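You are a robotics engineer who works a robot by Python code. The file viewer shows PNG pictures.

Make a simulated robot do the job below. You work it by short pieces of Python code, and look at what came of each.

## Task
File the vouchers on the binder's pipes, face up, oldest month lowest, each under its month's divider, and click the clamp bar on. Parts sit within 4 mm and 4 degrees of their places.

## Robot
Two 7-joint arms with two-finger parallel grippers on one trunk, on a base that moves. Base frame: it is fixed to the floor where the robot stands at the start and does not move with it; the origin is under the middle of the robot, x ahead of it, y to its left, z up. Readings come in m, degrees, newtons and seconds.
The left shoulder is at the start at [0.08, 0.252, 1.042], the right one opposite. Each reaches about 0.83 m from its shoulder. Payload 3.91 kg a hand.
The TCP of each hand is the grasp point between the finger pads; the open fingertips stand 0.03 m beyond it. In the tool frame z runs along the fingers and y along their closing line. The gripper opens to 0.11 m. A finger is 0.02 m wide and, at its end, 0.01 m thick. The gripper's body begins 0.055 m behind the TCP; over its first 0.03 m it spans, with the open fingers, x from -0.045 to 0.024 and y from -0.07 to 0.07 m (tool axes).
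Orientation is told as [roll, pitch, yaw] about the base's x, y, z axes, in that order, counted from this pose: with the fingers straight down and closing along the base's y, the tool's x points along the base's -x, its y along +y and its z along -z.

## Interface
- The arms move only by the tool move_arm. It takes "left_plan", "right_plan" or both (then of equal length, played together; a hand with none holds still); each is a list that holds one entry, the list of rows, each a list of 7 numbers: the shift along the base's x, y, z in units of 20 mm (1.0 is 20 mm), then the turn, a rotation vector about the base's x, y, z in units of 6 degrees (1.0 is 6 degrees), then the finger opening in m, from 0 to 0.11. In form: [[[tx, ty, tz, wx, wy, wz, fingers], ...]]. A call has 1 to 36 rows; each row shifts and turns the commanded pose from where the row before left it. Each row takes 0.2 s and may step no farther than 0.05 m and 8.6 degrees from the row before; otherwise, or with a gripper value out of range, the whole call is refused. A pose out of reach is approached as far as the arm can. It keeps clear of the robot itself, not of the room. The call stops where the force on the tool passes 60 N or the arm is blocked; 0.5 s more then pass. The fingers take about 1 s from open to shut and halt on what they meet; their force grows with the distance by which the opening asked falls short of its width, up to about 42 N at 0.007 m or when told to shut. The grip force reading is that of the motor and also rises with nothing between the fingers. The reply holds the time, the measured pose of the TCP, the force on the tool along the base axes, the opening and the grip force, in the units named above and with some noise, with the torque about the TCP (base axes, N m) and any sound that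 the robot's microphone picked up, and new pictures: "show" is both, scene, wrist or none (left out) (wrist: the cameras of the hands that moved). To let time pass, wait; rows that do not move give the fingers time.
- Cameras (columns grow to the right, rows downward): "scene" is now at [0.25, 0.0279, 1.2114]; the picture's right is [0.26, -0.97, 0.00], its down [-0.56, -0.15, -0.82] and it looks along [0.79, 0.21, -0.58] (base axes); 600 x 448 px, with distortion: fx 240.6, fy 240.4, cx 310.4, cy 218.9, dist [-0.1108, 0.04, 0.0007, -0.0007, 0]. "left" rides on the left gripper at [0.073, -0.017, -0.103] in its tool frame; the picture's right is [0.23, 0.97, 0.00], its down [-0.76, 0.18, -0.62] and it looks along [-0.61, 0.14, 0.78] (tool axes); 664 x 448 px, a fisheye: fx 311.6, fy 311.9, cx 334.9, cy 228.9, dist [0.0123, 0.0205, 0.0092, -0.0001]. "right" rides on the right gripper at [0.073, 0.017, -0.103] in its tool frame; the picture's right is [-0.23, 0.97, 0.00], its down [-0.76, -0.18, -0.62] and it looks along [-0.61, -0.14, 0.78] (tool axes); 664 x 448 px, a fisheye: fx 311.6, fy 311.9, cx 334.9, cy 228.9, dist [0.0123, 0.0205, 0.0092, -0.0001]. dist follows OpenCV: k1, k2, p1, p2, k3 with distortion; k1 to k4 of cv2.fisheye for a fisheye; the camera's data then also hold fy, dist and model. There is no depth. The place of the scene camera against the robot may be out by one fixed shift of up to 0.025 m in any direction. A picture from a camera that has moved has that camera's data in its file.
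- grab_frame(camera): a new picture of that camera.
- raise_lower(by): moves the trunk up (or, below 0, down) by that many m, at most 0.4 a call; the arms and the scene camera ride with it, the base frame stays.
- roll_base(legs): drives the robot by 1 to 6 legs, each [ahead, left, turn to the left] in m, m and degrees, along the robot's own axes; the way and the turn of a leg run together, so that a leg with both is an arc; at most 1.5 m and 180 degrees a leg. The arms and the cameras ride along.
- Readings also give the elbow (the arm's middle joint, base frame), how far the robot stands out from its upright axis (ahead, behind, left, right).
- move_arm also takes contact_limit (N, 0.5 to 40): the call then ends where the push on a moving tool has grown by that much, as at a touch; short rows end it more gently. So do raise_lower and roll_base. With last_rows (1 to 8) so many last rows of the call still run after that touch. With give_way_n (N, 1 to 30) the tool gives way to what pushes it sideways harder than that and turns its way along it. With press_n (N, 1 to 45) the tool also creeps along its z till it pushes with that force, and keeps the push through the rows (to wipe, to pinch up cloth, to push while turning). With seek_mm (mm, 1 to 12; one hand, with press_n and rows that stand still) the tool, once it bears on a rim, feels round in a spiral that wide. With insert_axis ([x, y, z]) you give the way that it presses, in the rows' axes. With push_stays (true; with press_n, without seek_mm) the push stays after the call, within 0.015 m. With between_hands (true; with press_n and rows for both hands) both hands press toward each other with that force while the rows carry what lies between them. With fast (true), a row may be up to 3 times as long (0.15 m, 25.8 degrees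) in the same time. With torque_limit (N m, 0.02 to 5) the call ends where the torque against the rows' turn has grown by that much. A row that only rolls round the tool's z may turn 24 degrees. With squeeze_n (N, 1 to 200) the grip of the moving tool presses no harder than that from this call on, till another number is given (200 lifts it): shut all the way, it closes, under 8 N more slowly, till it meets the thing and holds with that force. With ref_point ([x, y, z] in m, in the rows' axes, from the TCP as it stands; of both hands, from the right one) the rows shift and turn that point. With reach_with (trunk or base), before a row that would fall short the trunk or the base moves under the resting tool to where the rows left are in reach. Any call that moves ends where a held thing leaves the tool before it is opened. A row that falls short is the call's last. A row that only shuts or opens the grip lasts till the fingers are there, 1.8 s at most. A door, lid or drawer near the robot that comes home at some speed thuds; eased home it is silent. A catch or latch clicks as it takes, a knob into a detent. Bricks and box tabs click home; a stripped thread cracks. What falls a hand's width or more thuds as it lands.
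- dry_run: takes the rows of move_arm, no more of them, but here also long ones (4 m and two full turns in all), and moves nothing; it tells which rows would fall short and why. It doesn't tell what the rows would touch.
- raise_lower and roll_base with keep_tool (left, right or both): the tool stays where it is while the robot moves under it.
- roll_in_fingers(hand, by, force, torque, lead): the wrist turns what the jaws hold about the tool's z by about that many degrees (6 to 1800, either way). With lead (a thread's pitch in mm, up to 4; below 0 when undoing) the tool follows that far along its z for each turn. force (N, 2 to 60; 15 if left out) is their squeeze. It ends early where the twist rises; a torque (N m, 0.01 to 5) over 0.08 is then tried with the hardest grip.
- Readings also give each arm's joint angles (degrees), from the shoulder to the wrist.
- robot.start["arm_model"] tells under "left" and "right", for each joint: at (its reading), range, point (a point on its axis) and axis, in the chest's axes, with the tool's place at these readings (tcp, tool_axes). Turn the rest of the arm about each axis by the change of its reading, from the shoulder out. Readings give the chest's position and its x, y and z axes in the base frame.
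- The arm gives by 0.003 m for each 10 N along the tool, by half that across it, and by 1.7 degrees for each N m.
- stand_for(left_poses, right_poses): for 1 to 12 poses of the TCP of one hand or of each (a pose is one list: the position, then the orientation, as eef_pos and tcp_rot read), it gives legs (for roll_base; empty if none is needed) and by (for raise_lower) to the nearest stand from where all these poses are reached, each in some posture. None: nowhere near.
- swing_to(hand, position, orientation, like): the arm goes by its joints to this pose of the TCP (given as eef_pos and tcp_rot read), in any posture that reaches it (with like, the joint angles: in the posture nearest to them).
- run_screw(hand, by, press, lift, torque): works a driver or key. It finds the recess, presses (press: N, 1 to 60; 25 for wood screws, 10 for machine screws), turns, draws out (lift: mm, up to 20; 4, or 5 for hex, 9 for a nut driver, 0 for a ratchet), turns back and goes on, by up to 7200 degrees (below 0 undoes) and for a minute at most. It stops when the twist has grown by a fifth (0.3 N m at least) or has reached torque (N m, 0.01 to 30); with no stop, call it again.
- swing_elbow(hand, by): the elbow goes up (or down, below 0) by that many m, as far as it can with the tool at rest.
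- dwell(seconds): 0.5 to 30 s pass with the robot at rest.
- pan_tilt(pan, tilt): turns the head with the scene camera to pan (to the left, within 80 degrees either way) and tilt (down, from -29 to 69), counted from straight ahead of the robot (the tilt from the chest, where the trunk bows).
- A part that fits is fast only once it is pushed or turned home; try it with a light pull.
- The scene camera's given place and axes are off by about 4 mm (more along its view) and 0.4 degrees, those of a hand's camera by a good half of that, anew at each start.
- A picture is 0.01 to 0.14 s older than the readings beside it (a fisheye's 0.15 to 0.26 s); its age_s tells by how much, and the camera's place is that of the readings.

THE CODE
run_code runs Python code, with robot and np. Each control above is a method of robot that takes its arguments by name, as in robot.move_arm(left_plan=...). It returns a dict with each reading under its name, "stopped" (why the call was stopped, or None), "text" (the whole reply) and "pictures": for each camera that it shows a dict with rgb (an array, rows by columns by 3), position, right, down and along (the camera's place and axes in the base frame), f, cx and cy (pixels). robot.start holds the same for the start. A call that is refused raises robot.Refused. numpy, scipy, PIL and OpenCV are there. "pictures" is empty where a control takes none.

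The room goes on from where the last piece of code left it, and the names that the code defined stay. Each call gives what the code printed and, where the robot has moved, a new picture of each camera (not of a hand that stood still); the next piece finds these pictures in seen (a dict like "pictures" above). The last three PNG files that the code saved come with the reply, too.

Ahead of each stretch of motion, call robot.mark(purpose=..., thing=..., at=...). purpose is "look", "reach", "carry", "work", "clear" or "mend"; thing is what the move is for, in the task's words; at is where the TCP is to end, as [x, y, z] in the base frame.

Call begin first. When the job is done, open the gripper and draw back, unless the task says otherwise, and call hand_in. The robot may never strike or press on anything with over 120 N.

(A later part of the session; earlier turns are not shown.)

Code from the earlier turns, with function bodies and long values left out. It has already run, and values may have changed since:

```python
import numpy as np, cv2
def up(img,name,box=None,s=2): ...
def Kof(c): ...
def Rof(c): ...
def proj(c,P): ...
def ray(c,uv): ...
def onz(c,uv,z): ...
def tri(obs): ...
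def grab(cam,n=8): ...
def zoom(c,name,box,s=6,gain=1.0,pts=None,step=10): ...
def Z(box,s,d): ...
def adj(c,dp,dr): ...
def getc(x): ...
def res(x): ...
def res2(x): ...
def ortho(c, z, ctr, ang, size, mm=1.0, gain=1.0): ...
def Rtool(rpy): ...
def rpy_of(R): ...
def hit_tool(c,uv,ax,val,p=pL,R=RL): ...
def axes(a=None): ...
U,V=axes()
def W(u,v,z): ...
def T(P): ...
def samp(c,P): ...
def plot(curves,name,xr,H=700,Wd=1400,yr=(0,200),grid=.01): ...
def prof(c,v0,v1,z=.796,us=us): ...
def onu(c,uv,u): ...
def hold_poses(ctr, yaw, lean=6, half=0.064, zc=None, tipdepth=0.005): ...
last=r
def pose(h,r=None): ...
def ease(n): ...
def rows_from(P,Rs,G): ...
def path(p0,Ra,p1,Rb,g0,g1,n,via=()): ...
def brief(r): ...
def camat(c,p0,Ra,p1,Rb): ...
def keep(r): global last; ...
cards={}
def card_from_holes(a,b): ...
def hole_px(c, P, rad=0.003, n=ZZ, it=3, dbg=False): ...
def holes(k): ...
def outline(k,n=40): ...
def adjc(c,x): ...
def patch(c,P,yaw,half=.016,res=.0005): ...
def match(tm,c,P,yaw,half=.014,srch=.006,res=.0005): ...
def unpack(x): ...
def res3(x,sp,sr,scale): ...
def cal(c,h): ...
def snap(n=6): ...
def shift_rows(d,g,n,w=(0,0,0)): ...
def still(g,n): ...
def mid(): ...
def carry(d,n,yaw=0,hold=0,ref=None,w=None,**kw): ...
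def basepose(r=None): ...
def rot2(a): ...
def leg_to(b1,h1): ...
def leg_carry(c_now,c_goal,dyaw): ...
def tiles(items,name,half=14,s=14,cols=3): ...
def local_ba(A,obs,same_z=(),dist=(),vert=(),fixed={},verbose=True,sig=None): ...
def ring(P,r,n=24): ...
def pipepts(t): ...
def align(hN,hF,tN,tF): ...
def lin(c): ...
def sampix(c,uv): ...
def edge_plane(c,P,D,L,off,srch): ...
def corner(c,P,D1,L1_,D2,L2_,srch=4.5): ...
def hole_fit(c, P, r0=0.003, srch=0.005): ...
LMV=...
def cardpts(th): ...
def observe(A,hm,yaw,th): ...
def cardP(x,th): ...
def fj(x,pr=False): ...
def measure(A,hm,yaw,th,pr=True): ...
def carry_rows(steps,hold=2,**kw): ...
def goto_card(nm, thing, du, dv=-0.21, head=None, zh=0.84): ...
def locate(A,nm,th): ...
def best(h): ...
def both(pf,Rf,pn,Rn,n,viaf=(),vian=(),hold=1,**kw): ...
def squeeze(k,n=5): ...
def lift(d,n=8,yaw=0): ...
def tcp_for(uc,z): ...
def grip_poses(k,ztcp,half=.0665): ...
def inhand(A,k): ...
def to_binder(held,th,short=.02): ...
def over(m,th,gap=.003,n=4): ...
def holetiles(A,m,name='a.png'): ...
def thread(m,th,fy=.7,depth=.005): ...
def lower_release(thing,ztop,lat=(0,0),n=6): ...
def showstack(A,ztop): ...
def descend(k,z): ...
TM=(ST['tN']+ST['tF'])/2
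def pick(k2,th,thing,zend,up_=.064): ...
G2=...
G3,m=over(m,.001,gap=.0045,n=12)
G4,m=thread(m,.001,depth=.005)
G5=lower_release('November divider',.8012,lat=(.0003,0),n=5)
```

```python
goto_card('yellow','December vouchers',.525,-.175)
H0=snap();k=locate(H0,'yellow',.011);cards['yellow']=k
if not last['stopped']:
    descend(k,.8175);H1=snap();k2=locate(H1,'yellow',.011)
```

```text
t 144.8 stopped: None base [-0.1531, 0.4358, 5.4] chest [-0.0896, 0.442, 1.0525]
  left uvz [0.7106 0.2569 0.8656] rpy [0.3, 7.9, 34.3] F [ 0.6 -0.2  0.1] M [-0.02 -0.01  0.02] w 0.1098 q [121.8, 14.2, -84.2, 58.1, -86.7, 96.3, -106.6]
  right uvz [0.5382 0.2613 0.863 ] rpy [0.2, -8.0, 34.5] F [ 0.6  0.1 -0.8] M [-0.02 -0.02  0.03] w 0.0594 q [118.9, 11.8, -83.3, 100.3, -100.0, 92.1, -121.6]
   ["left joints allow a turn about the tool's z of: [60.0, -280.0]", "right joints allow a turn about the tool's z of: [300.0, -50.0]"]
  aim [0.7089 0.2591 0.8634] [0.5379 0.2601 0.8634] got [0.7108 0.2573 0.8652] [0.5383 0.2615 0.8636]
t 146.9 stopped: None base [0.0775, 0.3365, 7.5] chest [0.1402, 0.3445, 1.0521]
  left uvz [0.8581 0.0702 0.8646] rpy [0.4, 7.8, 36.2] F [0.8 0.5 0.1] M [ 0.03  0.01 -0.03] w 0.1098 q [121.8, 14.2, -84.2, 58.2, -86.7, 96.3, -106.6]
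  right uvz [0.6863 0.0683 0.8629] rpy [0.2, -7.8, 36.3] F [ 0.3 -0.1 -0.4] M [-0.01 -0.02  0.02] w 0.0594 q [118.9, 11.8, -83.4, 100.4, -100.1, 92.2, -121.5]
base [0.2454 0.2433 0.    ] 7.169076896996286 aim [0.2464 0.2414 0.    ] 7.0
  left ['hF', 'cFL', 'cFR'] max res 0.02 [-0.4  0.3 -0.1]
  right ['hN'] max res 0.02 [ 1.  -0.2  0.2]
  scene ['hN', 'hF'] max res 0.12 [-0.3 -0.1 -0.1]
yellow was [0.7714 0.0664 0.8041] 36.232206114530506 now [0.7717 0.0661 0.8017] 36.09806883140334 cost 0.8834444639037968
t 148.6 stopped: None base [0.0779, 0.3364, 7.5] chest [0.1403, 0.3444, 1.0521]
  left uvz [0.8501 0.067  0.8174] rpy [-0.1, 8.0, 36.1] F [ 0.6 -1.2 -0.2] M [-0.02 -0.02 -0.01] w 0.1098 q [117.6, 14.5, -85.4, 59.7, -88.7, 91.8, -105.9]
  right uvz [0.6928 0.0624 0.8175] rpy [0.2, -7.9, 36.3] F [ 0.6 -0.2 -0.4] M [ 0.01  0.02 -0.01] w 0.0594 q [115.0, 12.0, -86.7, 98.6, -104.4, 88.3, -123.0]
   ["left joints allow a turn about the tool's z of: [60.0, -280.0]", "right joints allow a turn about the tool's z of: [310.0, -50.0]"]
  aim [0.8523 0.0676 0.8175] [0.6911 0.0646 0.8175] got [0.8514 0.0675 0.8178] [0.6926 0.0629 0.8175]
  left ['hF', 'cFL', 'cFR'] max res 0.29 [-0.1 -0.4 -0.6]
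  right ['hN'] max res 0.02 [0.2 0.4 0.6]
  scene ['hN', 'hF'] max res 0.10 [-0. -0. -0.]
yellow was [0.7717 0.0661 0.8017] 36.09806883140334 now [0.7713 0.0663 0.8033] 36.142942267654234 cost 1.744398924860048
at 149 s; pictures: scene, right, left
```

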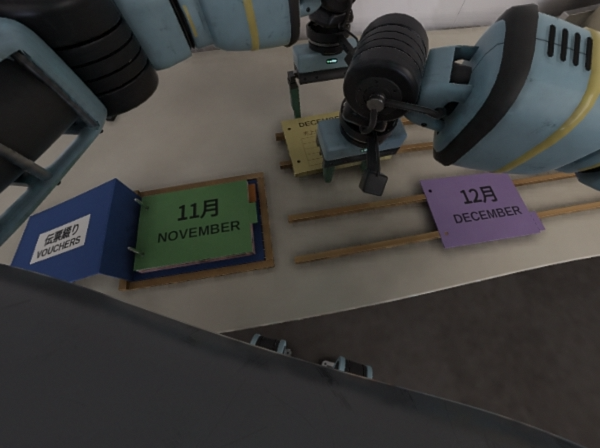

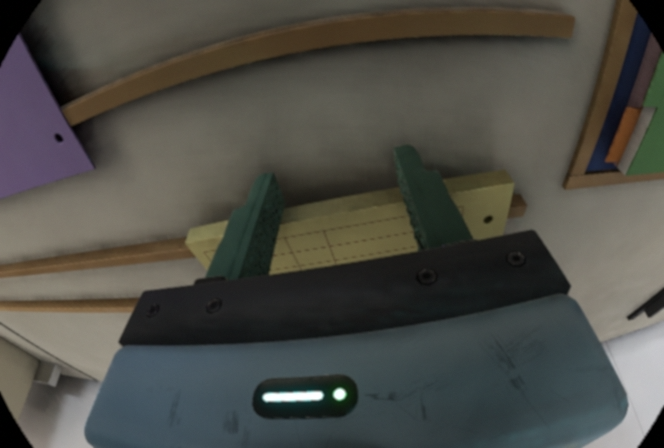

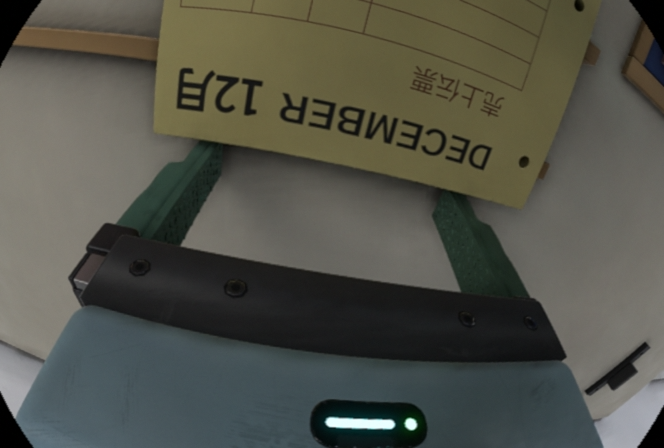

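```python
held,ok=pick(k2,.011,'December vouchers',.833,up_=.053);print(ok)
if ok:
    H2,m=to_binder(held,.011,short=.025)
    if not last['stopped'] and np.linalg.norm(m['d'])<.045:
        H3,m=over(m,.011,gap=.004,n=6);holetiles(H3,m)
```

```text
gaps 0.0022109180322956584 0.0010407458357750976
t 149.3 stopped: None base [0.0779, 0.3364, 7.5] chest [0.1403, 0.3445, 1.0521]
  left uvz [0.851  0.0669 0.8187] rpy [-0.1, 8.0, 36.1] F [0.4 0.4 0.1] M [ 0.01  0.   -0.01] w 0.1098 q [117.6, 14.6, -85.4, 60.1, -88.7, 91.8, -105.7]
  right uvz [0.6937 0.0642 0.8155] rpy [0.2, -7.9, 36.3] F [-0.6 -0.4  0.2] M [-0.01 -0.01 -0.01] w 0.0594 q [115.0, 12.1, -86.7, 98.6, -104.5, 88.3, -123.0]
   ["left joints allow a turn about the tool's z of: [60.0, -280.0]", "right joints allow a turn about the tool's z of: [310.0, -50.0]"]
t 150.5 stopped: None base [0.0779, 0.3364, 7.5] chest [0.1403, 0.3444, 1.0521]
  left uvz [0.8497 0.0693 0.8198] rpy [-0.2, 7.2, 36.2] F [ 9.7  0.8 -0.6] M [ 0.01 -0.23 -0.12] w 0.1098 q [117.6, 15.2, -85.5, 61.7, -89.2, 91.6, -104.6]
  right uvz [0.6947 0.0639 0.8174] rpy [-0.1, -7.4, 36.1] F [-9.3 -2.2  1.8] M [-0.06  0.22  0.07] w 0.0594 q [115.1, 11.5, -86.8, 97.6, -104.2, 88.6, -123.2]
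   ["left joints allow a turn about the tool's z of: [60.0, -270.0]", "right joints allow a turn about the tool's z of: [310.0, -50.0]"]
  left ['hN', 'hF', 'cFL', 'cFR'] max res 0.17 [ 0.7 -0.2  0.1]
  right ['hN'] max res 0.01 [-0.6  0.2 -0.1]
  scene ['hN'] max res 0.01 [-0.   0.1 -0. ]
held was [0.7713 0.0663 0.8033] 36.142942267654234 now [0.7709 0.0667 0.8039] 35.97150570882201 cost 1.3249093909065306
t 153.0 stopped: None base [0.0779, 0.3364, 7.5] chest [0.1404, 0.3445, 1.0521]
  left uvz [0.8491 0.0691 0.87  ] rpy [-0.1, 7.2, 36.2] F [10.8  0.6 -1.8] M [ 0.01 -0.32 -0.06] w 0.1098 q [121.9, 15.3, -83.6, 62.1, -87.0, 96.3, -103.8]
  right uvz [0.6951 0.0642 0.868 ] rpy [-0.1, -7.3, 36.1] F [-11.4  -0.3  -1.1] M [-0.05  0.24  0.07] w 0.0594 q [119.5, 11.2, -83.0, 97.8, -99.2, 92.8, -123.2]
   ["left joints allow a turn about the tool's z of: [60.0, -270.0]", "right joints allow a turn about the tool's z of: [300.0, -50.0]"]
slip px [-0.0371 -0.1316  0.0416  0.0907]
  left ['hF', 'cFL', 'cFR'] max res 0.23 [-0.6 -0.3 -0.3]
  right ['hN'] max res 0.01 [0.2 0.1 0.2]
  scene ['hN', 'hF'] max res 0.17 [0.3 0.2 0.1]
held was [0.7709 0.0667 0.8569] 35.97150570882201 now [0.7719 0.0669 0.8557] 36.267506562464796 cost 1.7516256572230517
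True
base goal (u,v) [0.1273 0.5145] heading 3.201570334531487
t 164.3 stopped: None base [-0.1759, 0.5083, 3.7] chest [-0.1143, 0.5097, 1.0546]
  left uvz [0.7125 0.3126 0.8702] rpy [-0.2, 7.3, 32.8] F [10.4 -1.8 -1.4] M [-0.   -0.28 -0.05] w 0.1098 q [121.9, 15.3, -83.6, 62.1, -87.0, 96.3, -103.7]
  right uvz [0.5576 0.3161 0.8683] rpy [-0.1, -7.2, 32.6] F [-10.6  -0.1  -0.6] M [-0.04  0.28  0.09] w 0.0594 q [119.5, 11.2, -83.0, 97.9, -99.2, 92.8, -123.2]
expected [0.6338 0.3938 0.8557] 32.86562417016124
  left ['labA', 'labB', 'labC', 'cvF', 'hN', 'hF', 'cFL', 'cFR'] max res 0.28 [-2.1 -0.9  1.1]
  right ['labA', 'labB', 'labC', 'labD', 'cvF', 'hN'] max res 0.29 [-0.   0.2  0.4]
  scene ['labA', 'labB', 'labC', 'labD', 'cvF', 'hN', 'hF'] max res 0.21 [ 0.2 -0.1 -0.8]
  cost 7.2 holes mid [0.6321 0.394  0.856 ] tilt,yaw [-0.0686 -0.2951 32.7658]
hole errors mm (u,v,z) [ -8.0509 -12.4868  21.9699] [ -8.0574 -11.8143  22.3878] dyaw -0.4816735378354835 shift [ 7.3848 12.129   0.    ]
{'hm': array([0.325 , 0.6702, 0.856 ]), 'yaw': np.float64(32.76577698263746), 'd': array([-0.0002,  0.0142]), 'dy': np.float64(-0.4816735378354835), 'tilt': array([-0.0686, -0.2951]), 'gap': np.float64(0.011178849597230811)}
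t 165.9 stopped: None base [-0.176, 0.5083, 3.7] chest [-0.1146, 0.5096, 1.0546]
  left uvz [0.7193 0.3253 0.8639] rpy [-0.1, 7.1, 32.5] F [11.2 -1.  -0.8] M [-0.09 -0.27  0.06] w 0.1098 q [121.3, 17.1, -83.8, 63.2, -87.4, 95.8, -104.8]
  right uvz [0.5649 0.3277 0.8611] rpy [0.0, -7.2, 32.5] F [-10.6   0.5  -1.5] M [0.05 0.27 0.  ] w 0.0594 q [119.1, 8.8, -83.7, 95.5, -100.0, 92.1, -122.9]
   ["left joints allow a turn about the tool's z of: [60.0, -280.0]", "right joints allow a turn about the tool's z of: [300.0, -50.0]"]
  left ['labA', 'labB', 'labC', 'cvF', 'hN', 'hF', 'cFL'] max res 0.67 [-0.1 -0.9  1.4]
  right ['labA', 'labB', 'labC', 'labD', 'cvF', 'hN'] max res 0.21 [ 1.4 -0.7  0.1]
  scene ['labA', 'labB', 'labC', 'labD', 'cvF', 'hN', 'hF'] max res 0.17 [ 0.1 -0.5 -0.2]
  cost 7.3 holes mid [0.6404 0.4054 0.8491] tilt,yaw [ 0.1212 -0.5797 32.4359]
hole errors mm (u,v,z) [ 0.1687 -0.8282 14.9076] [ 0.1623 -0.6173 15.7246] dyaw -0.15104175998046543 shift [-0.3735  0.7184  0.    ]
gap 0.004316105554414862
at 166 s; pictures: scene, right, left, a.png
```

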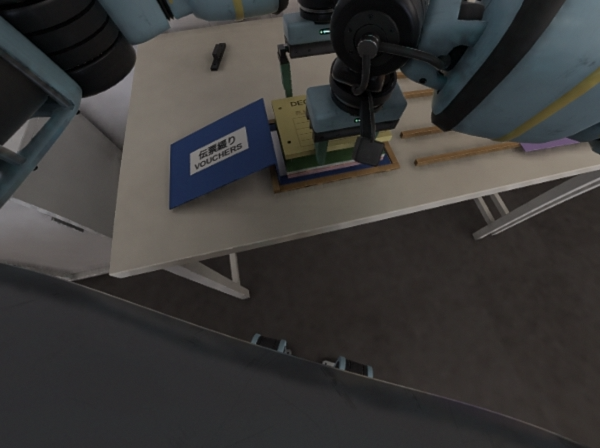

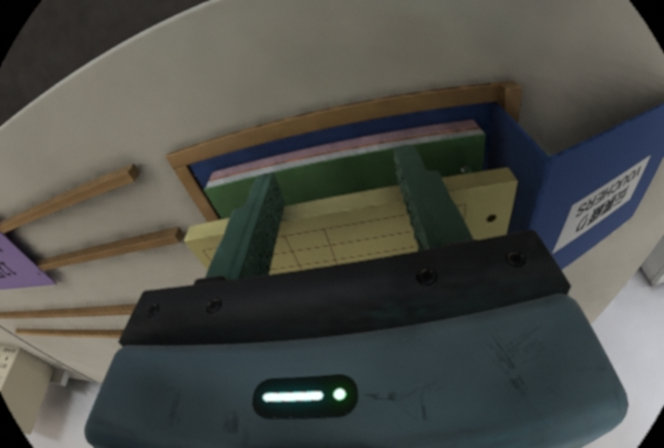

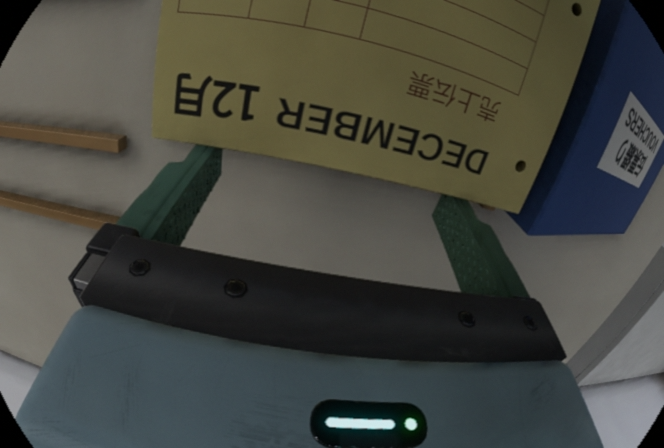

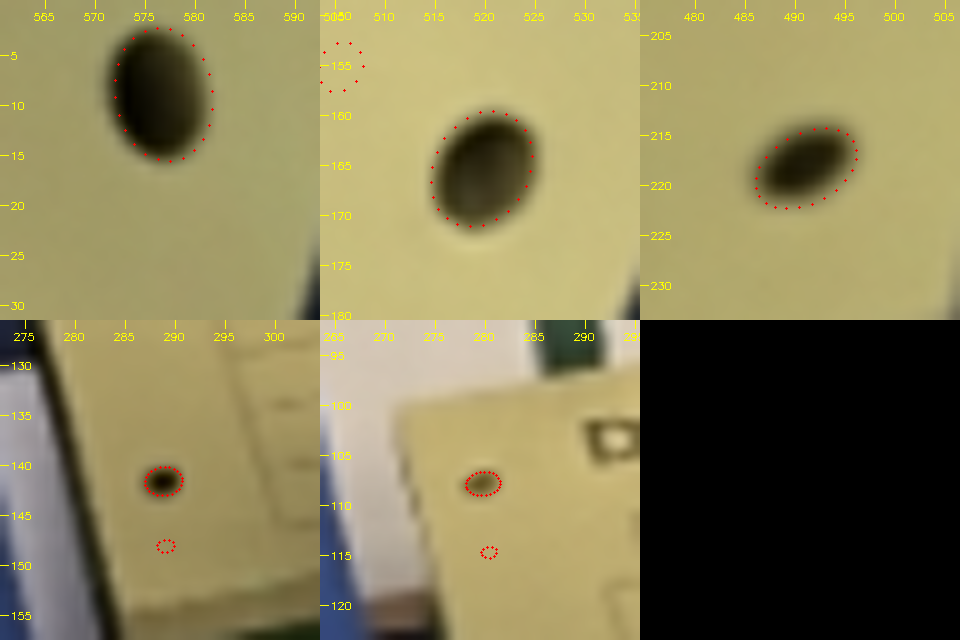

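```python
H4,m=thread(m,.011,depth=.011)
```

```text
t 167.4 stopped: stopped in row 6 (right hand): the force on the tool changed by as much as was asked; the commanded pose now lies on the row's line, as far along as the tool got base [-0.176, 0.5083, 3.7] chest [-0.1148, 0.5096, 1.0546]
  left uvz [0.7195 0.3257 0.8601] rpy [-0.1, 6.9, 32.4] F [ 0.1  0.1 -0.1] M [0.03 0.01 0.  ] w 0.1098 q [121.0, 17.4, -84.0, 63.7, -87.7, 95.4, -104.9]
  right uvz [0.5656 0.3299 0.8583] rpy [-0.1, -6.8, 32.3] F [0.5 0.8 0.5] M [-0.02  0.01  0.  ] w 0.0594 q [118.7, 8.4, -83.9, 95.0, -100.0, 92.2, -122.8]
   ["left joints allow a turn about the tool's z of: [60.0, -280.0]", "right joints allow a turn about the tool's z of: [300.0, -50.0]", "stopped in row 6 (right hand): the force on the tool changed by as much as was asked; the commanded pose now lies on the row's line, as far along as the tool got"]
hole dropped left hN 0.0029677894229514536 0.0005924664391840901
hole dropped left hF 0.0028914584671560226 0.0006305394661093917
hole dropped scene hN 0.0019260446506146646 0.0006731121514631634
hole dropped scene hF 0.0020169882348224444 0.0005427401252218355
  left ['labA', 'labB', 'labC', 'cvF'] max res 0.08 [-0.6 -2.  -1.1]
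  right ['labA', 'labB', 'labC', 'labD', 'cvF', 'hN'] max res 0.24 [ 0.5 -0.4 -0.1]
  scene ['labA', 'labB', 'labC', 'labD', 'cvF'] max res 0.25 [ 0.  -0.4  0. ]
  cost 3.5 holes mid [0.6427 0.4079 0.8334] tilt,yaw [-0.      0.     32.3448]
hole errors mm (u,v,z) [ 2.5123  1.7171 -0.4263] [ 2.5105  1.8015 -0.4194] dyaw -0.060474930647515635 shift [-2.596  -1.7591  0.    ]
at 167 s; pictures: scene, right, left, a.png
```

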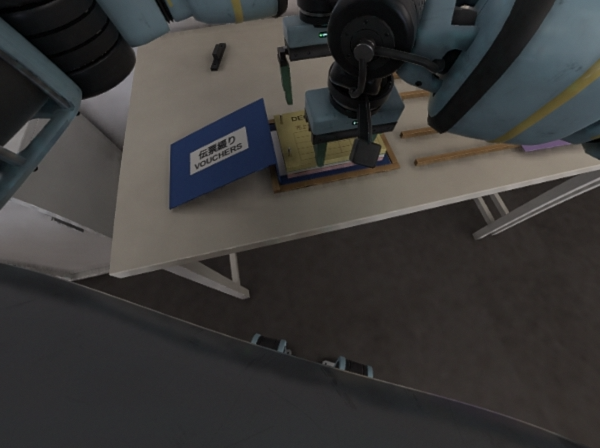

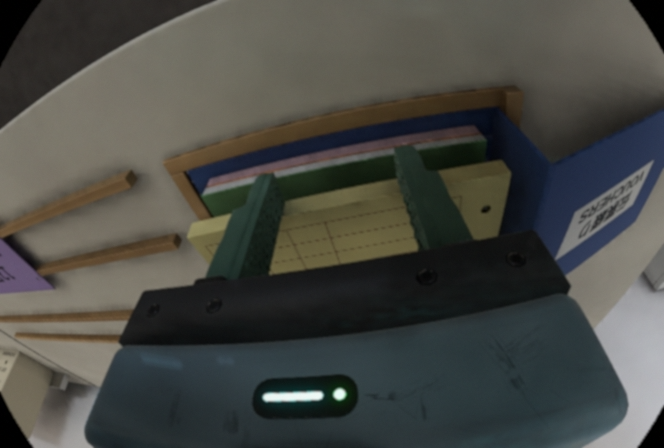

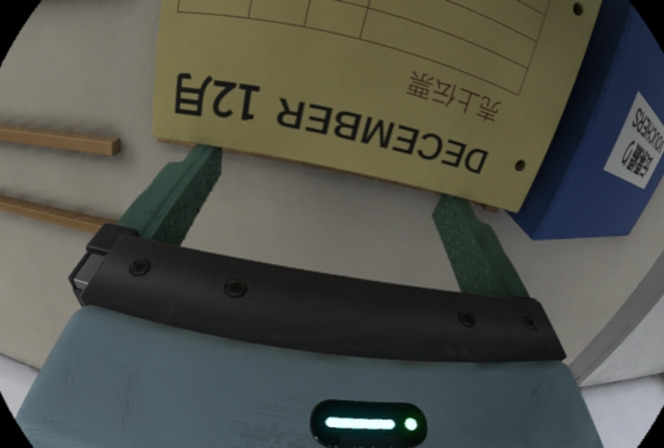

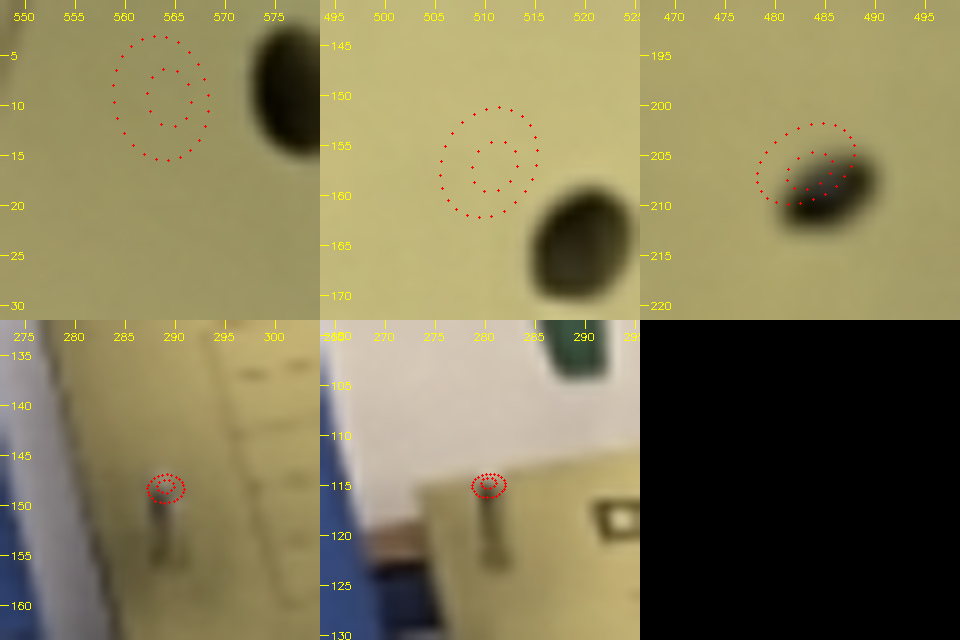

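```python
keep(robot.dwell(seconds=.5));brief(last)
H5=snap();showstack(H5,.8134)
zoom(H5['scene'],'c.png',(250,80,410,210),7,1.7)
```

```text
t 167.9 stopped: None base [-0.176, 0.5083, 3.7] chest [-0.1147, 0.5096, 1.0546]
  left uvz [0.7196 0.3256 0.8599] rpy [-0.1, 7.2, 32.2] F [0.7 1.2 0.4] M [0.01 0.01 0.  ] w 0.1098 q [121.0, 17.3, -84.0, 63.5, -87.6, 95.5, -104.9]
  right uvz [0.5658 0.33   0.8584] rpy [-0.1, -6.9, 32.3] F [-0.1 -0.3 -0.6] M [0.03 0.01 0.02] w 0.0594 q [118.7, 8.4, -84.0, 95.1, -100.1, 92.1, -122.7]
at 168 s; pictures: scene, a.png, b.png, c.png
```

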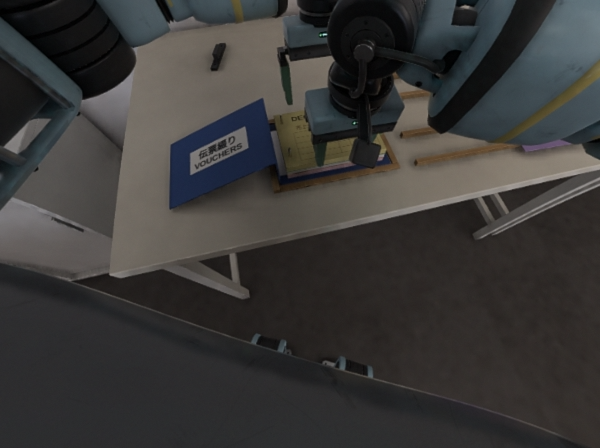

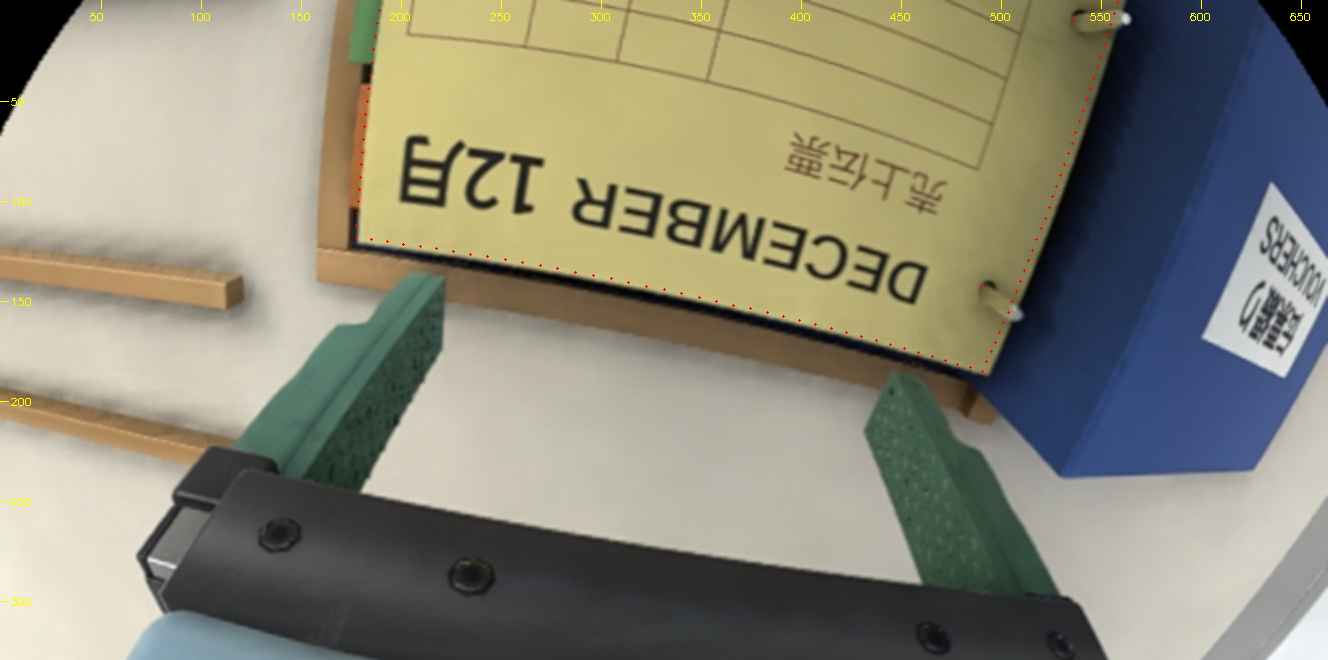

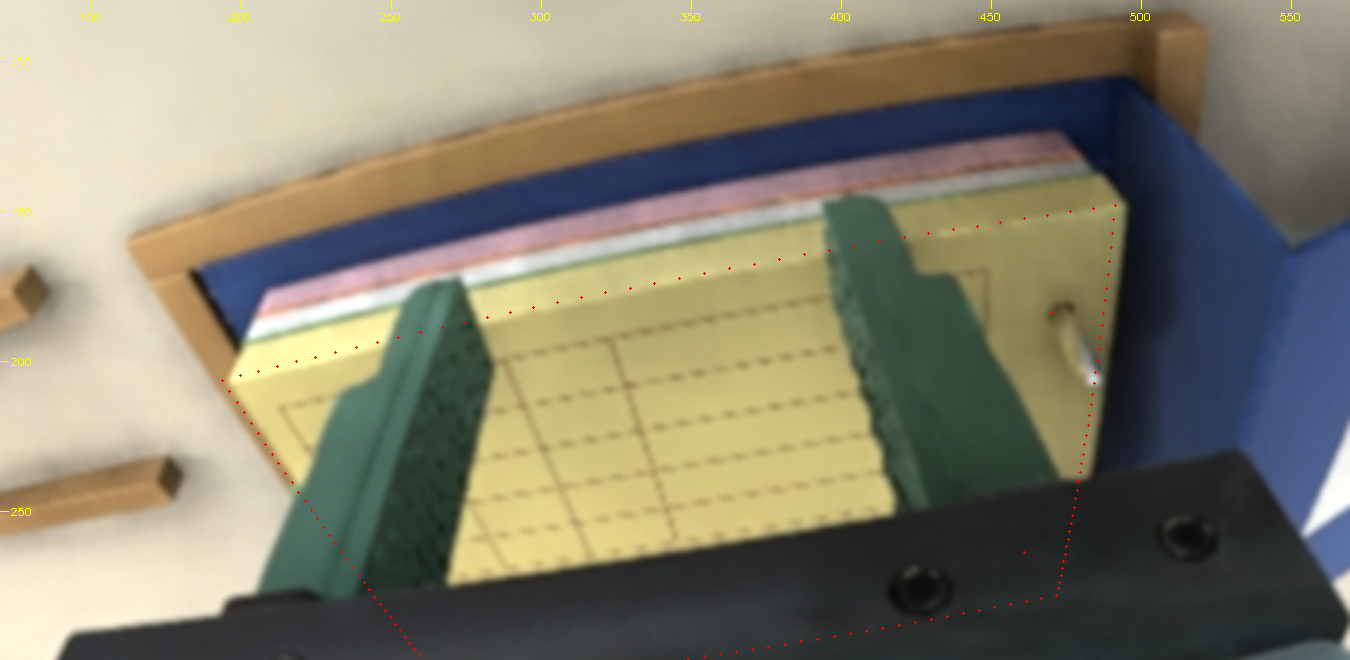

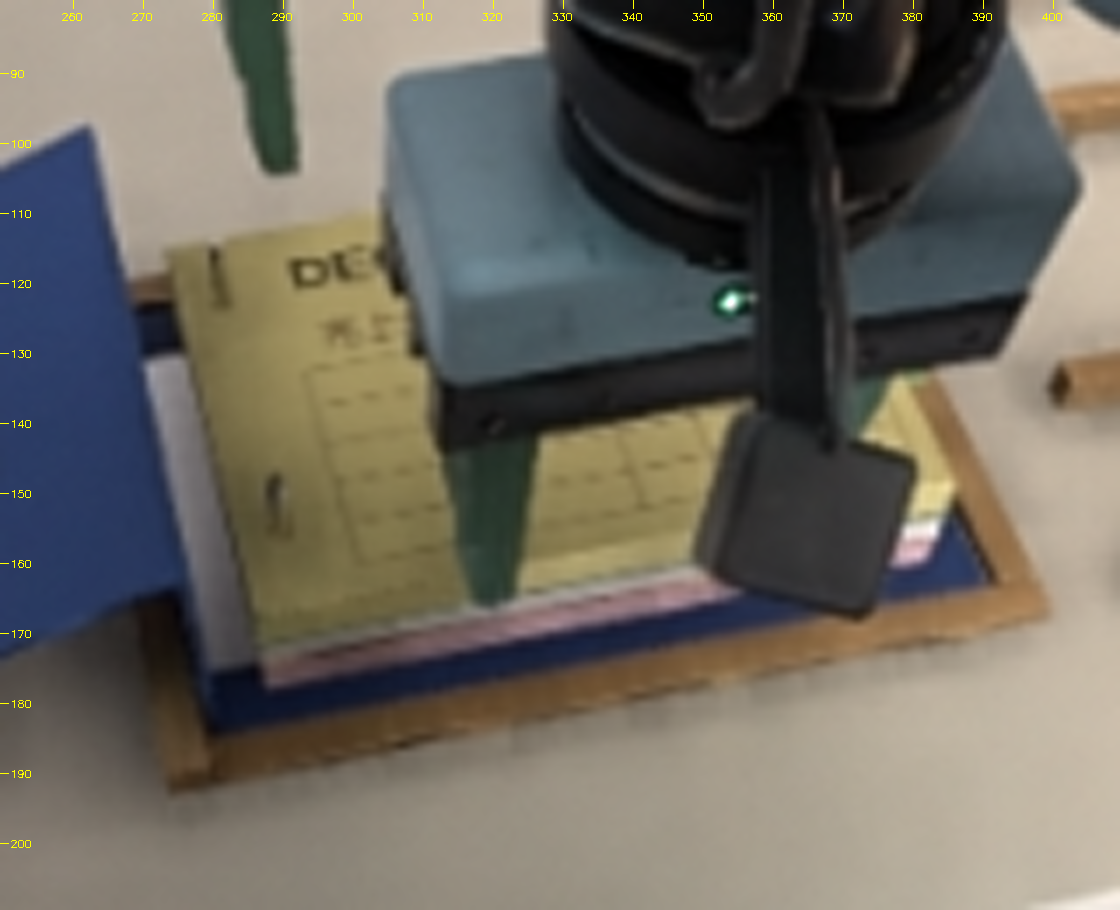

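```python
goto_card('purple','December divider',.49,-.22,zh=.846)
I0=snap();k=locate(I0,'purple',.001);cards['purple']=k
if not last['stopped']:
    descend(k,.8145);I1=snap();k2=locate(I1,'purple',.001)
```

```text
t 169.2 stopped: None base [-0.176, 0.5083, 3.7] chest [-0.1146, 0.5097, 1.0546]
  left uvz [0.7049 0.322  0.8698] rpy [0.1, 7.9, 32.8] F [-1.5  0.2  0.6] M [-0.03  0.01 -0.01] w 0.1098 q [121.5, 17.3, -83.3, 65.8, -86.4, 96.7, -101.8]
  right uvz [0.5327 0.3282 0.8694] rpy [-0.4, -7.9, 32.1] F [ 0.3 -0.3  0.2] M [-0.01  0.01  0.01] w 0.0594 q [119.3, 12.0, -83.1, 104.1, -99.7, 93.5, -117.4]
   ["left joints allow a turn about the tool's z of: [70.0, -270.0]", "right joints allow a turn about the tool's z of: [290.0, -50.0]"]
  aim [0.7047 0.3224 0.8694] [0.5339 0.3293 0.8694] got [0.7053 0.3218 0.8694] [0.5326 0.3284 0.8692]
t 173.7 stopped: None base [0.061, 0.0983, 0.6] chest [0.119, 0.099, 1.052]
  left uvz [ 0.6724 -0.1791  0.8696] rpy [0.2, 8.0, 29.6] F [-0.2  0.6  0.3] M [ 0.04  0.   -0.05] w 0.1098 q [121.5, 17.3, -83.3, 65.8, -86.3, 96.7, -101.9]
  right uvz [ 0.5022 -0.1641  0.8686] rpy [-0.2, -7.9, 29.4] F [ 0.1 -0.2 -0.8] M [-0.02  0.01  0.  ] w 0.0594 q [119.3, 12.0, -83.0, 104.0, -99.6, 93.4, -117.8]
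base [0.1    0.0532 0.    ] 0.6474794957442538 aim [0.1009 0.0666 0.    ] 1.027738235978859
  left ['hN', 'hF', 'cFL', 'cFR'] max res 0.40 [ 0.4  0.1 -0.5]
  right ['hN', 'cNL'] max res 0.52 [-0.4  0.   0.7]
  scene ['hN', 'hF', 'cFL'] max res 0.57 [ 0.  -0.2 -0.1]
purple was [ 0.5909 -0.1534  0.7929] 29.827738235978853 now [ 0.5916 -0.1542  0.7925] 30.136394850135048 cost 6.759124984070806
t 175.5 stopped: None base [0.0611, 0.0982, 0.6] chest [0.1191, 0.0992, 1.052]
  left uvz [ 0.6714 -0.1626  0.8153] rpy [0.2, 7.9, 30.2] F [-0.4 -0.7 -0.6] M [ 0.01 -0.02 -0.01] w 0.1098 q [116.5, 20.6, -84.9, 70.2, -89.1, 92.0, -101.0]
  right uvz [ 0.5103 -0.1469  0.8149] rpy [0.0, -7.7, 30.2] F [0.4 0.3 0.1] M [-0.02 -0.02  0.01] w 0.0594 q [114.7, 9.4, -87.5, 101.1, -105.1, 88.9, -118.3]
   ["left joints allow a turn about the tool's z of: [70.0, -270.0]", "right joints allow a turn about the tool's z of: [300.0, -50.0]"]
  aim [ 0.6719 -0.1611  0.8145] [ 0.5113 -0.1473  0.8145] got [ 0.672  -0.1619  0.8153] [ 0.51   -0.1475  0.8145]
  left ['hF', 'cFL', 'cFR'] max res 0.23 [-0.1 -0.7 -1.1]
  right ['hN', 'cNL'] max res 0.08 [0.3 0.5 1.2]
  scene ['hN', 'hF'] max res 0.07 [-0.2  0.2 -0. ]
purple was [ 0.5916 -0.1542  0.7925] 30.136394850135048 now [ 0.5922 -0.1534  0.7922] 30.410274825409267 cost 2.776563772564708
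at 176 s; pictures: scene, right, left
```

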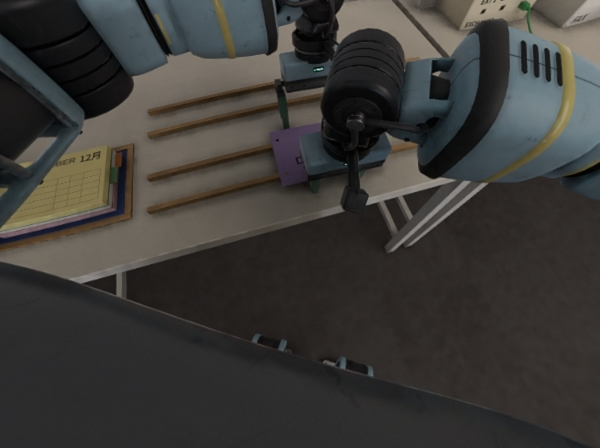

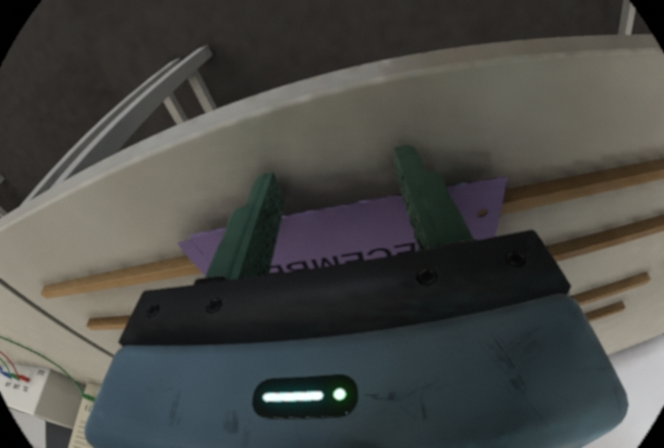

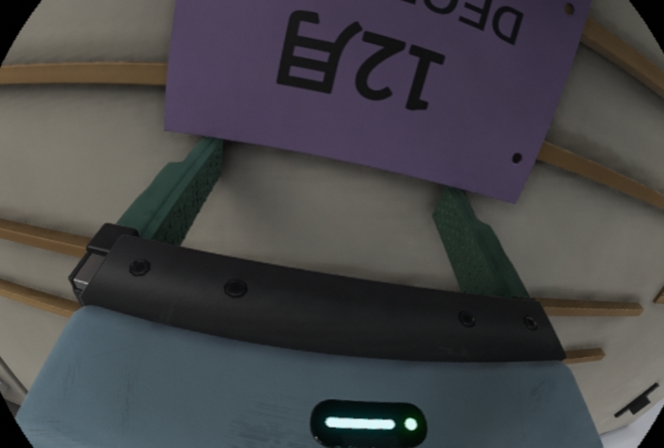

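```python
held,ok=pick(k2,.001,'December divider',.845,up_=.056);print(ok)
if ok:
    I2,m=to_binder(held,.001,short=.025)
    if not last['stopped'] and np.linalg.norm(m['d'])<.05:
        I3,m=over(m,.001,gap=.004,n=int(np.clip(np.linalg.norm(m['d'])/.004+2,5,12)));holetiles(I3,m)
```

```text
gaps 0.0023087167628536853 0.004637414636422546
t 176.2 stopped: None base [0.0611, 0.0982, 0.6] chest [0.1191, 0.0991, 1.052]
  left uvz [ 0.6696 -0.1621  0.815 ] rpy [0.1, 8.0, 30.3] F [0.4 0.  0. ] M [-0.01 -0.02 -0.03] w 0.1098 q [116.5, 20.9, -84.9, 70.9, -89.1, 91.9, -100.5]
  right uvz [ 0.5139 -0.1466  0.8147] rpy [0.0, -7.9, 30.2] F [ 0.3 -0.6  0.2] M [-0.02 -0.01  0.01] w 0.0594 q [114.8, 9.0, -87.5, 100.1, -105.1, 88.8, -118.8]
   ["left joints allow a turn about the tool's z of: [70.0, -270.0]", "right joints allow a turn about the tool's z of: [300.0, -50.0]"]
t 177.4 stopped: None base [0.0611, 0.0982, 0.6] chest [0.119, 0.099, 1.052]
  left uvz [ 0.669  -0.1605  0.8154] rpy [0.2, 7.3, 30.5] F [ 9.8 -0.2  0.8] M [-0.01 -0.23 -0.02] w 0.1098 q [116.5, 21.2, -85.0, 71.9, -89.7, 91.8, -99.7]
  right uvz [ 0.5154 -0.1476  0.8141] rpy [0.0, -7.3, 30.3] F [-11.    0.2   2.5] M [-0.02  0.21  0.02] w 0.0594 q [114.8, 8.6, -87.5, 99.2, -104.5, 89.0, -119.6]
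   ["left joints allow a turn about the tool's z of: [70.0, -270.0]", "right joints allow a turn about the tool's z of: [300.0, -50.0]"]
  left ['hN', 'hF', 'cFL'] max res 0.67 [-0.2  0.1  0. ]
  right ['hN', 'cNL'] max res 0.05 [ 0.3 -0.1  0.3]
  scene ['hN', 'cFL'] max res 0.19 [-0.1 -0.  -0.4]
held was [ 0.5922 -0.1534  0.7922] 30.410274825409267 now [ 0.5928 -0.1527  0.7919] 30.655146881558878 cost 3.760384249436082
t 179.8 stopped: None base [0.0611, 0.0982, 0.6] chest [0.1191, 0.0991, 1.052]
  left uvz [ 0.6684 -0.1599  0.8701] rpy [0.2, 7.3, 30.5] F [ 9.9 -1.  -1.2] M [-0.02 -0.25 -0.04] w 0.1098 q [121.1, 21.3, -82.7, 72.3, -86.8, 96.8, -98.8]
  right uvz [ 0.515  -0.1464  0.8685] rpy [0.0, -7.3, 30.3] F [-9.3  0.8  0. ] M [-0.01  0.23  0.05] w 0.0594 q [119.5, 8.2, -83.1, 99.5, -99.1, 93.3, -119.5]
   ["left joints allow a turn about the tool's z of: [70.0, -270.0]", "right joints allow a turn about the tool's z of: [300.0, -50.0]"]
slip px [ 0.417  -0.079   0.6386 -0.3393]
  left ['hN', 'hF', 'cFL', 'cFR'] max res 0.48 [-0.1  0.1 -0.1]
  right ['hN'] max res 0.02 [0.3 0.3 0.5]
  scene ['hF'] max res 0.05 [-0.2 -0.5 -0.4]
held was [ 0.5928 -0.1527  0.8479] 30.655146881558878 now [ 0.5909 -0.1528  0.8477] 30.43196662587673 cost 7.108211074701098
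True
base goal (u,v) [0.143 0.492] heading 2.5155128698675218
t 186.6 stopped: None base [-0.1419, 0.4842, 2.3] chest [-0.08, 0.4878, 1.0535]
  left uvz [0.7141 0.2915 0.8714] rpy [0.2, 7.5, 32.1] F [ 9.7 -0.7 -0.3] M [ 0.   -0.22 -0.09] w 0.1098 q [121.1, 21.3, -82.7, 72.3, -86.8, 96.9, -98.8]
  right uvz [0.5608 0.3002 0.8697] rpy [0.0, -7.1, 32.0] F [-10.2   0.3  -1.6] M [-0.01  0.19  0.03] w 0.0594 q [119.6, 8.2, -83.1, 99.5, -99.1, 93.3, -119.4]
expected [0.6347 0.3745 0.8477] 32.16303658704244
  left ['labA', 'labB', 'labC', 'cvF', 'hN', 'hF', 'cFL', 'cFR'] max res 0.45 [ 0.6  0.3 -0.2]
  right ['labA', 'labB', 'labC', 'labD', 'cvF', 'hN'] max res 0.56 [-0.1 -0.5  0.2]
  scene ['labA', 'labB', 'labC', 'labD', 'cvF', 'hN', 'hF', 'cFL'] max res 0.26 [-0.6 -0.4  0.1]
  cost 12.8 holes mid [0.6351 0.3752 0.8488] tilt,yaw [ 0.0293 -0.6984 32.0655]
hole errors mm (u,v,z) [ -5.0409 -30.797   14.5085] [ -5.0487 -31.1027  15.4903] dyaw 0.21895673084155476 shift [ 5.3478 30.9593  0.    ]
{'hm': array([0.3375, 0.6559, 0.8488]), 'yaw': np.float64(32.06551935427275), 'd': array([-0.012,  0.029]), 'dy': np.float64(0.21895673084155476), 'tilt': array([ 0.0293, -0.6984]), 'gap': np.float64(0.013999383277320976)}
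t 188.9 stopped: None base [-0.1421, 0.4844, 2.3] chest [-0.0802, 0.4887, 1.0534]
  left uvz [0.7191 0.3218 0.8596] rpy [0.1, 7.4, 32.1] F [10.1  0.6 -0.5] M [-0.01 -0.23 -0.12] w 0.1098 q [119.8, 26.6, -82.6, 77.7, -87.2, 96.2, -98.9]
  right uvz [0.5644 0.3308 0.8592] rpy [0.0, -7.2, 32.0] F [-9.  -0.5  0.1] M [ 0.03  0.22 -0.03] w 0.0594 q [118.9, 3.5, -84.3, 96.7, -100.4, 92.6, -117.4]
   ["left joints allow a turn about the tool's z of: [70.0, -270.0]", "right joints allow a turn about the tool's z of: [300.0, -50.0]"]
hole dropped scene hF 0.002624758811524337 0.0005204868247930886
  left ['labA', 'labB', 'labC', 'cvF', 'hN', 'hF', 'cFL', 'cFR'] max res 0.80 [ 0.  -1.8  0.6]
  right ['labA', 'labB', 'labC', 'labD', 'cvF', 'hN'] max res 0.33 [ 0.9 -1.6  0.7]
  scene ['labA', 'labB', 'labC', 'labD', 'cvF', 'hN', 'cFL'] max res 0.16 [-0.3 -0.6  0.1]
  cost 9.2 holes mid [0.6404 0.4052 0.8388] tilt,yaw [-0.0798 -0.2759 31.9993]
hole errors mm (u,v,z) [ 0.1684 -0.7488  4.8384] [ 0.1654 -1.1464  5.2309] dyaw 0.28476458089528833 shift [0.225  0.9554 0.    ]
gap 0.004034676785730995
at 189 s; pictures: scene, right, left, a.png
```

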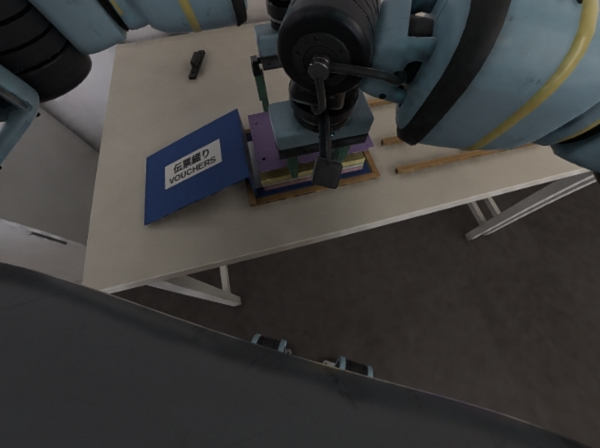

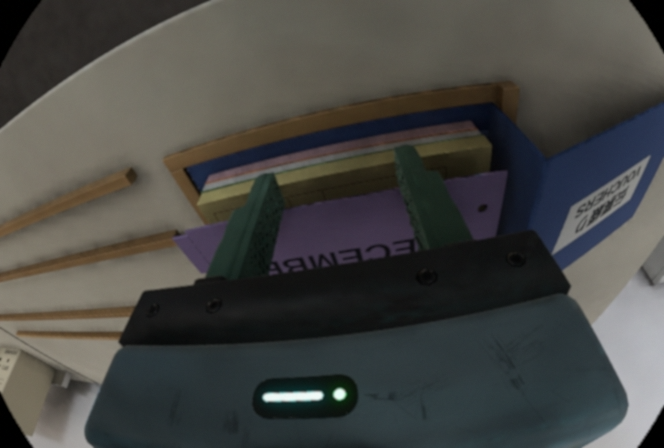

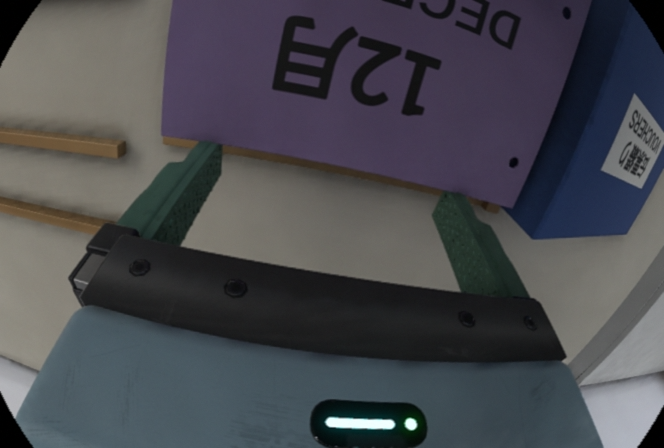

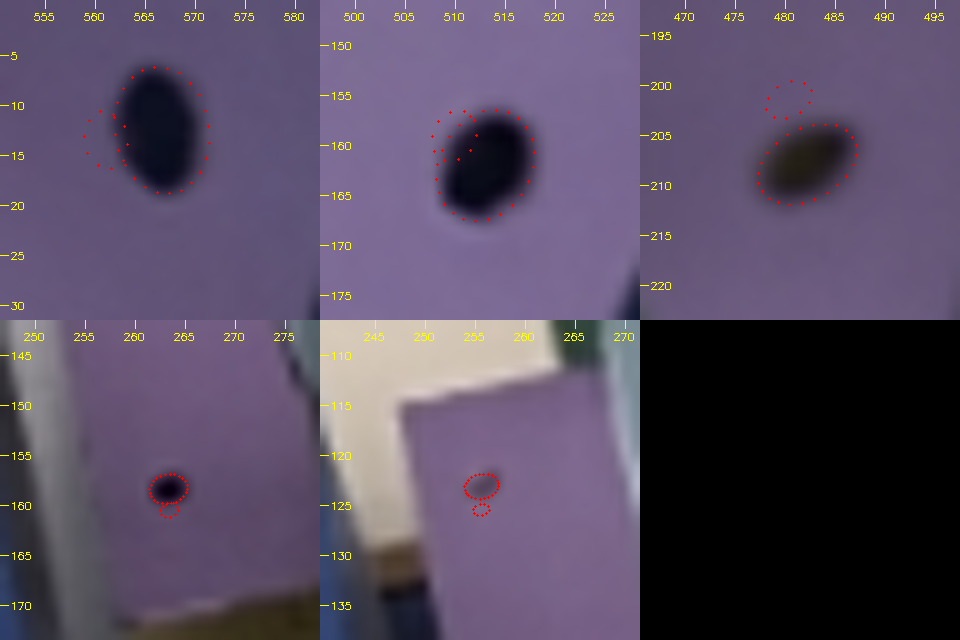

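```python
d=(.0002*U+.0006*V)[:2]
carry_rows([[*d,-.0006,.2]]+[[0,0,-.0013,0]]*4)
I4=snap();hm=np.r_[TM[:2],m['hm'][2]-.0058];m2=measure(I4,hm,32.3,.001);m2['hm']=hm;m2['yaw']=32.3;holetiles(I4,m2)
```

```text
t 190.5 stopped: None base [-0.1421, 0.4844, 2.3] chest [-0.0802, 0.4886, 1.0534]
  left uvz [0.7184 0.3247 0.8561] rpy [-0.2, 7.3, 32.6] F [ 9.3  0.4 -0.1] M [-0.02 -0.24 -0.19] w 0.1098 q [119.2, 27.2, -82.7, 78.5, -87.5, 95.4, -98.4]
  right uvz [0.5657 0.3325 0.8544] rpy [-0.3, -7.2, 32.5] F [-9.3 -0.7 -0.4] M [0.02 0.21 0.07] w 0.0594 q [118.5, 3.3, -84.8, 96.6, -100.8, 92.3, -117.7]
   ["left joints allow a turn about the tool's z of: [70.0, -270.0]", "right joints allow a turn about the tool's z of: [300.0, -50.0]"]
  mean [ 9.5376 -0.3928  0.13  ] [-8.7971 -0.3454 -0.47  ]
hole dropped scene hF 0.002789212676020891 0.000609921779013204
  left ['labA', 'labB', 'labC', 'cvF', 'hN', 'hF', 'cFL', 'cFR'] max res 0.42 [-0.2 -1.   1. ]
  right ['labA', 'labB', 'labC', 'labD', 'cvF', 'hN'] max res 0.41 [ 0.1 -1.4  0.6]
  scene ['labA', 'labB', 'labC', 'labD', 'cvF', 'hN', 'cFL'] max res 0.44 [-0.5 -0.6  0.3]
  cost 11.2 holes mid [0.6401 0.4064 0.8332] tilt,yaw [-1.3145 -1.0519 32.1871]
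hole errors mm (u,v,z) [-0.1325  0.3203 -1.3279] [-0.1476  0.2014  0.1479] dyaw 0.08512210924642716 shift [ 0.2556 -0.2578  0.    ]
at 191 s; pictures: scene, right, left, a.png
```

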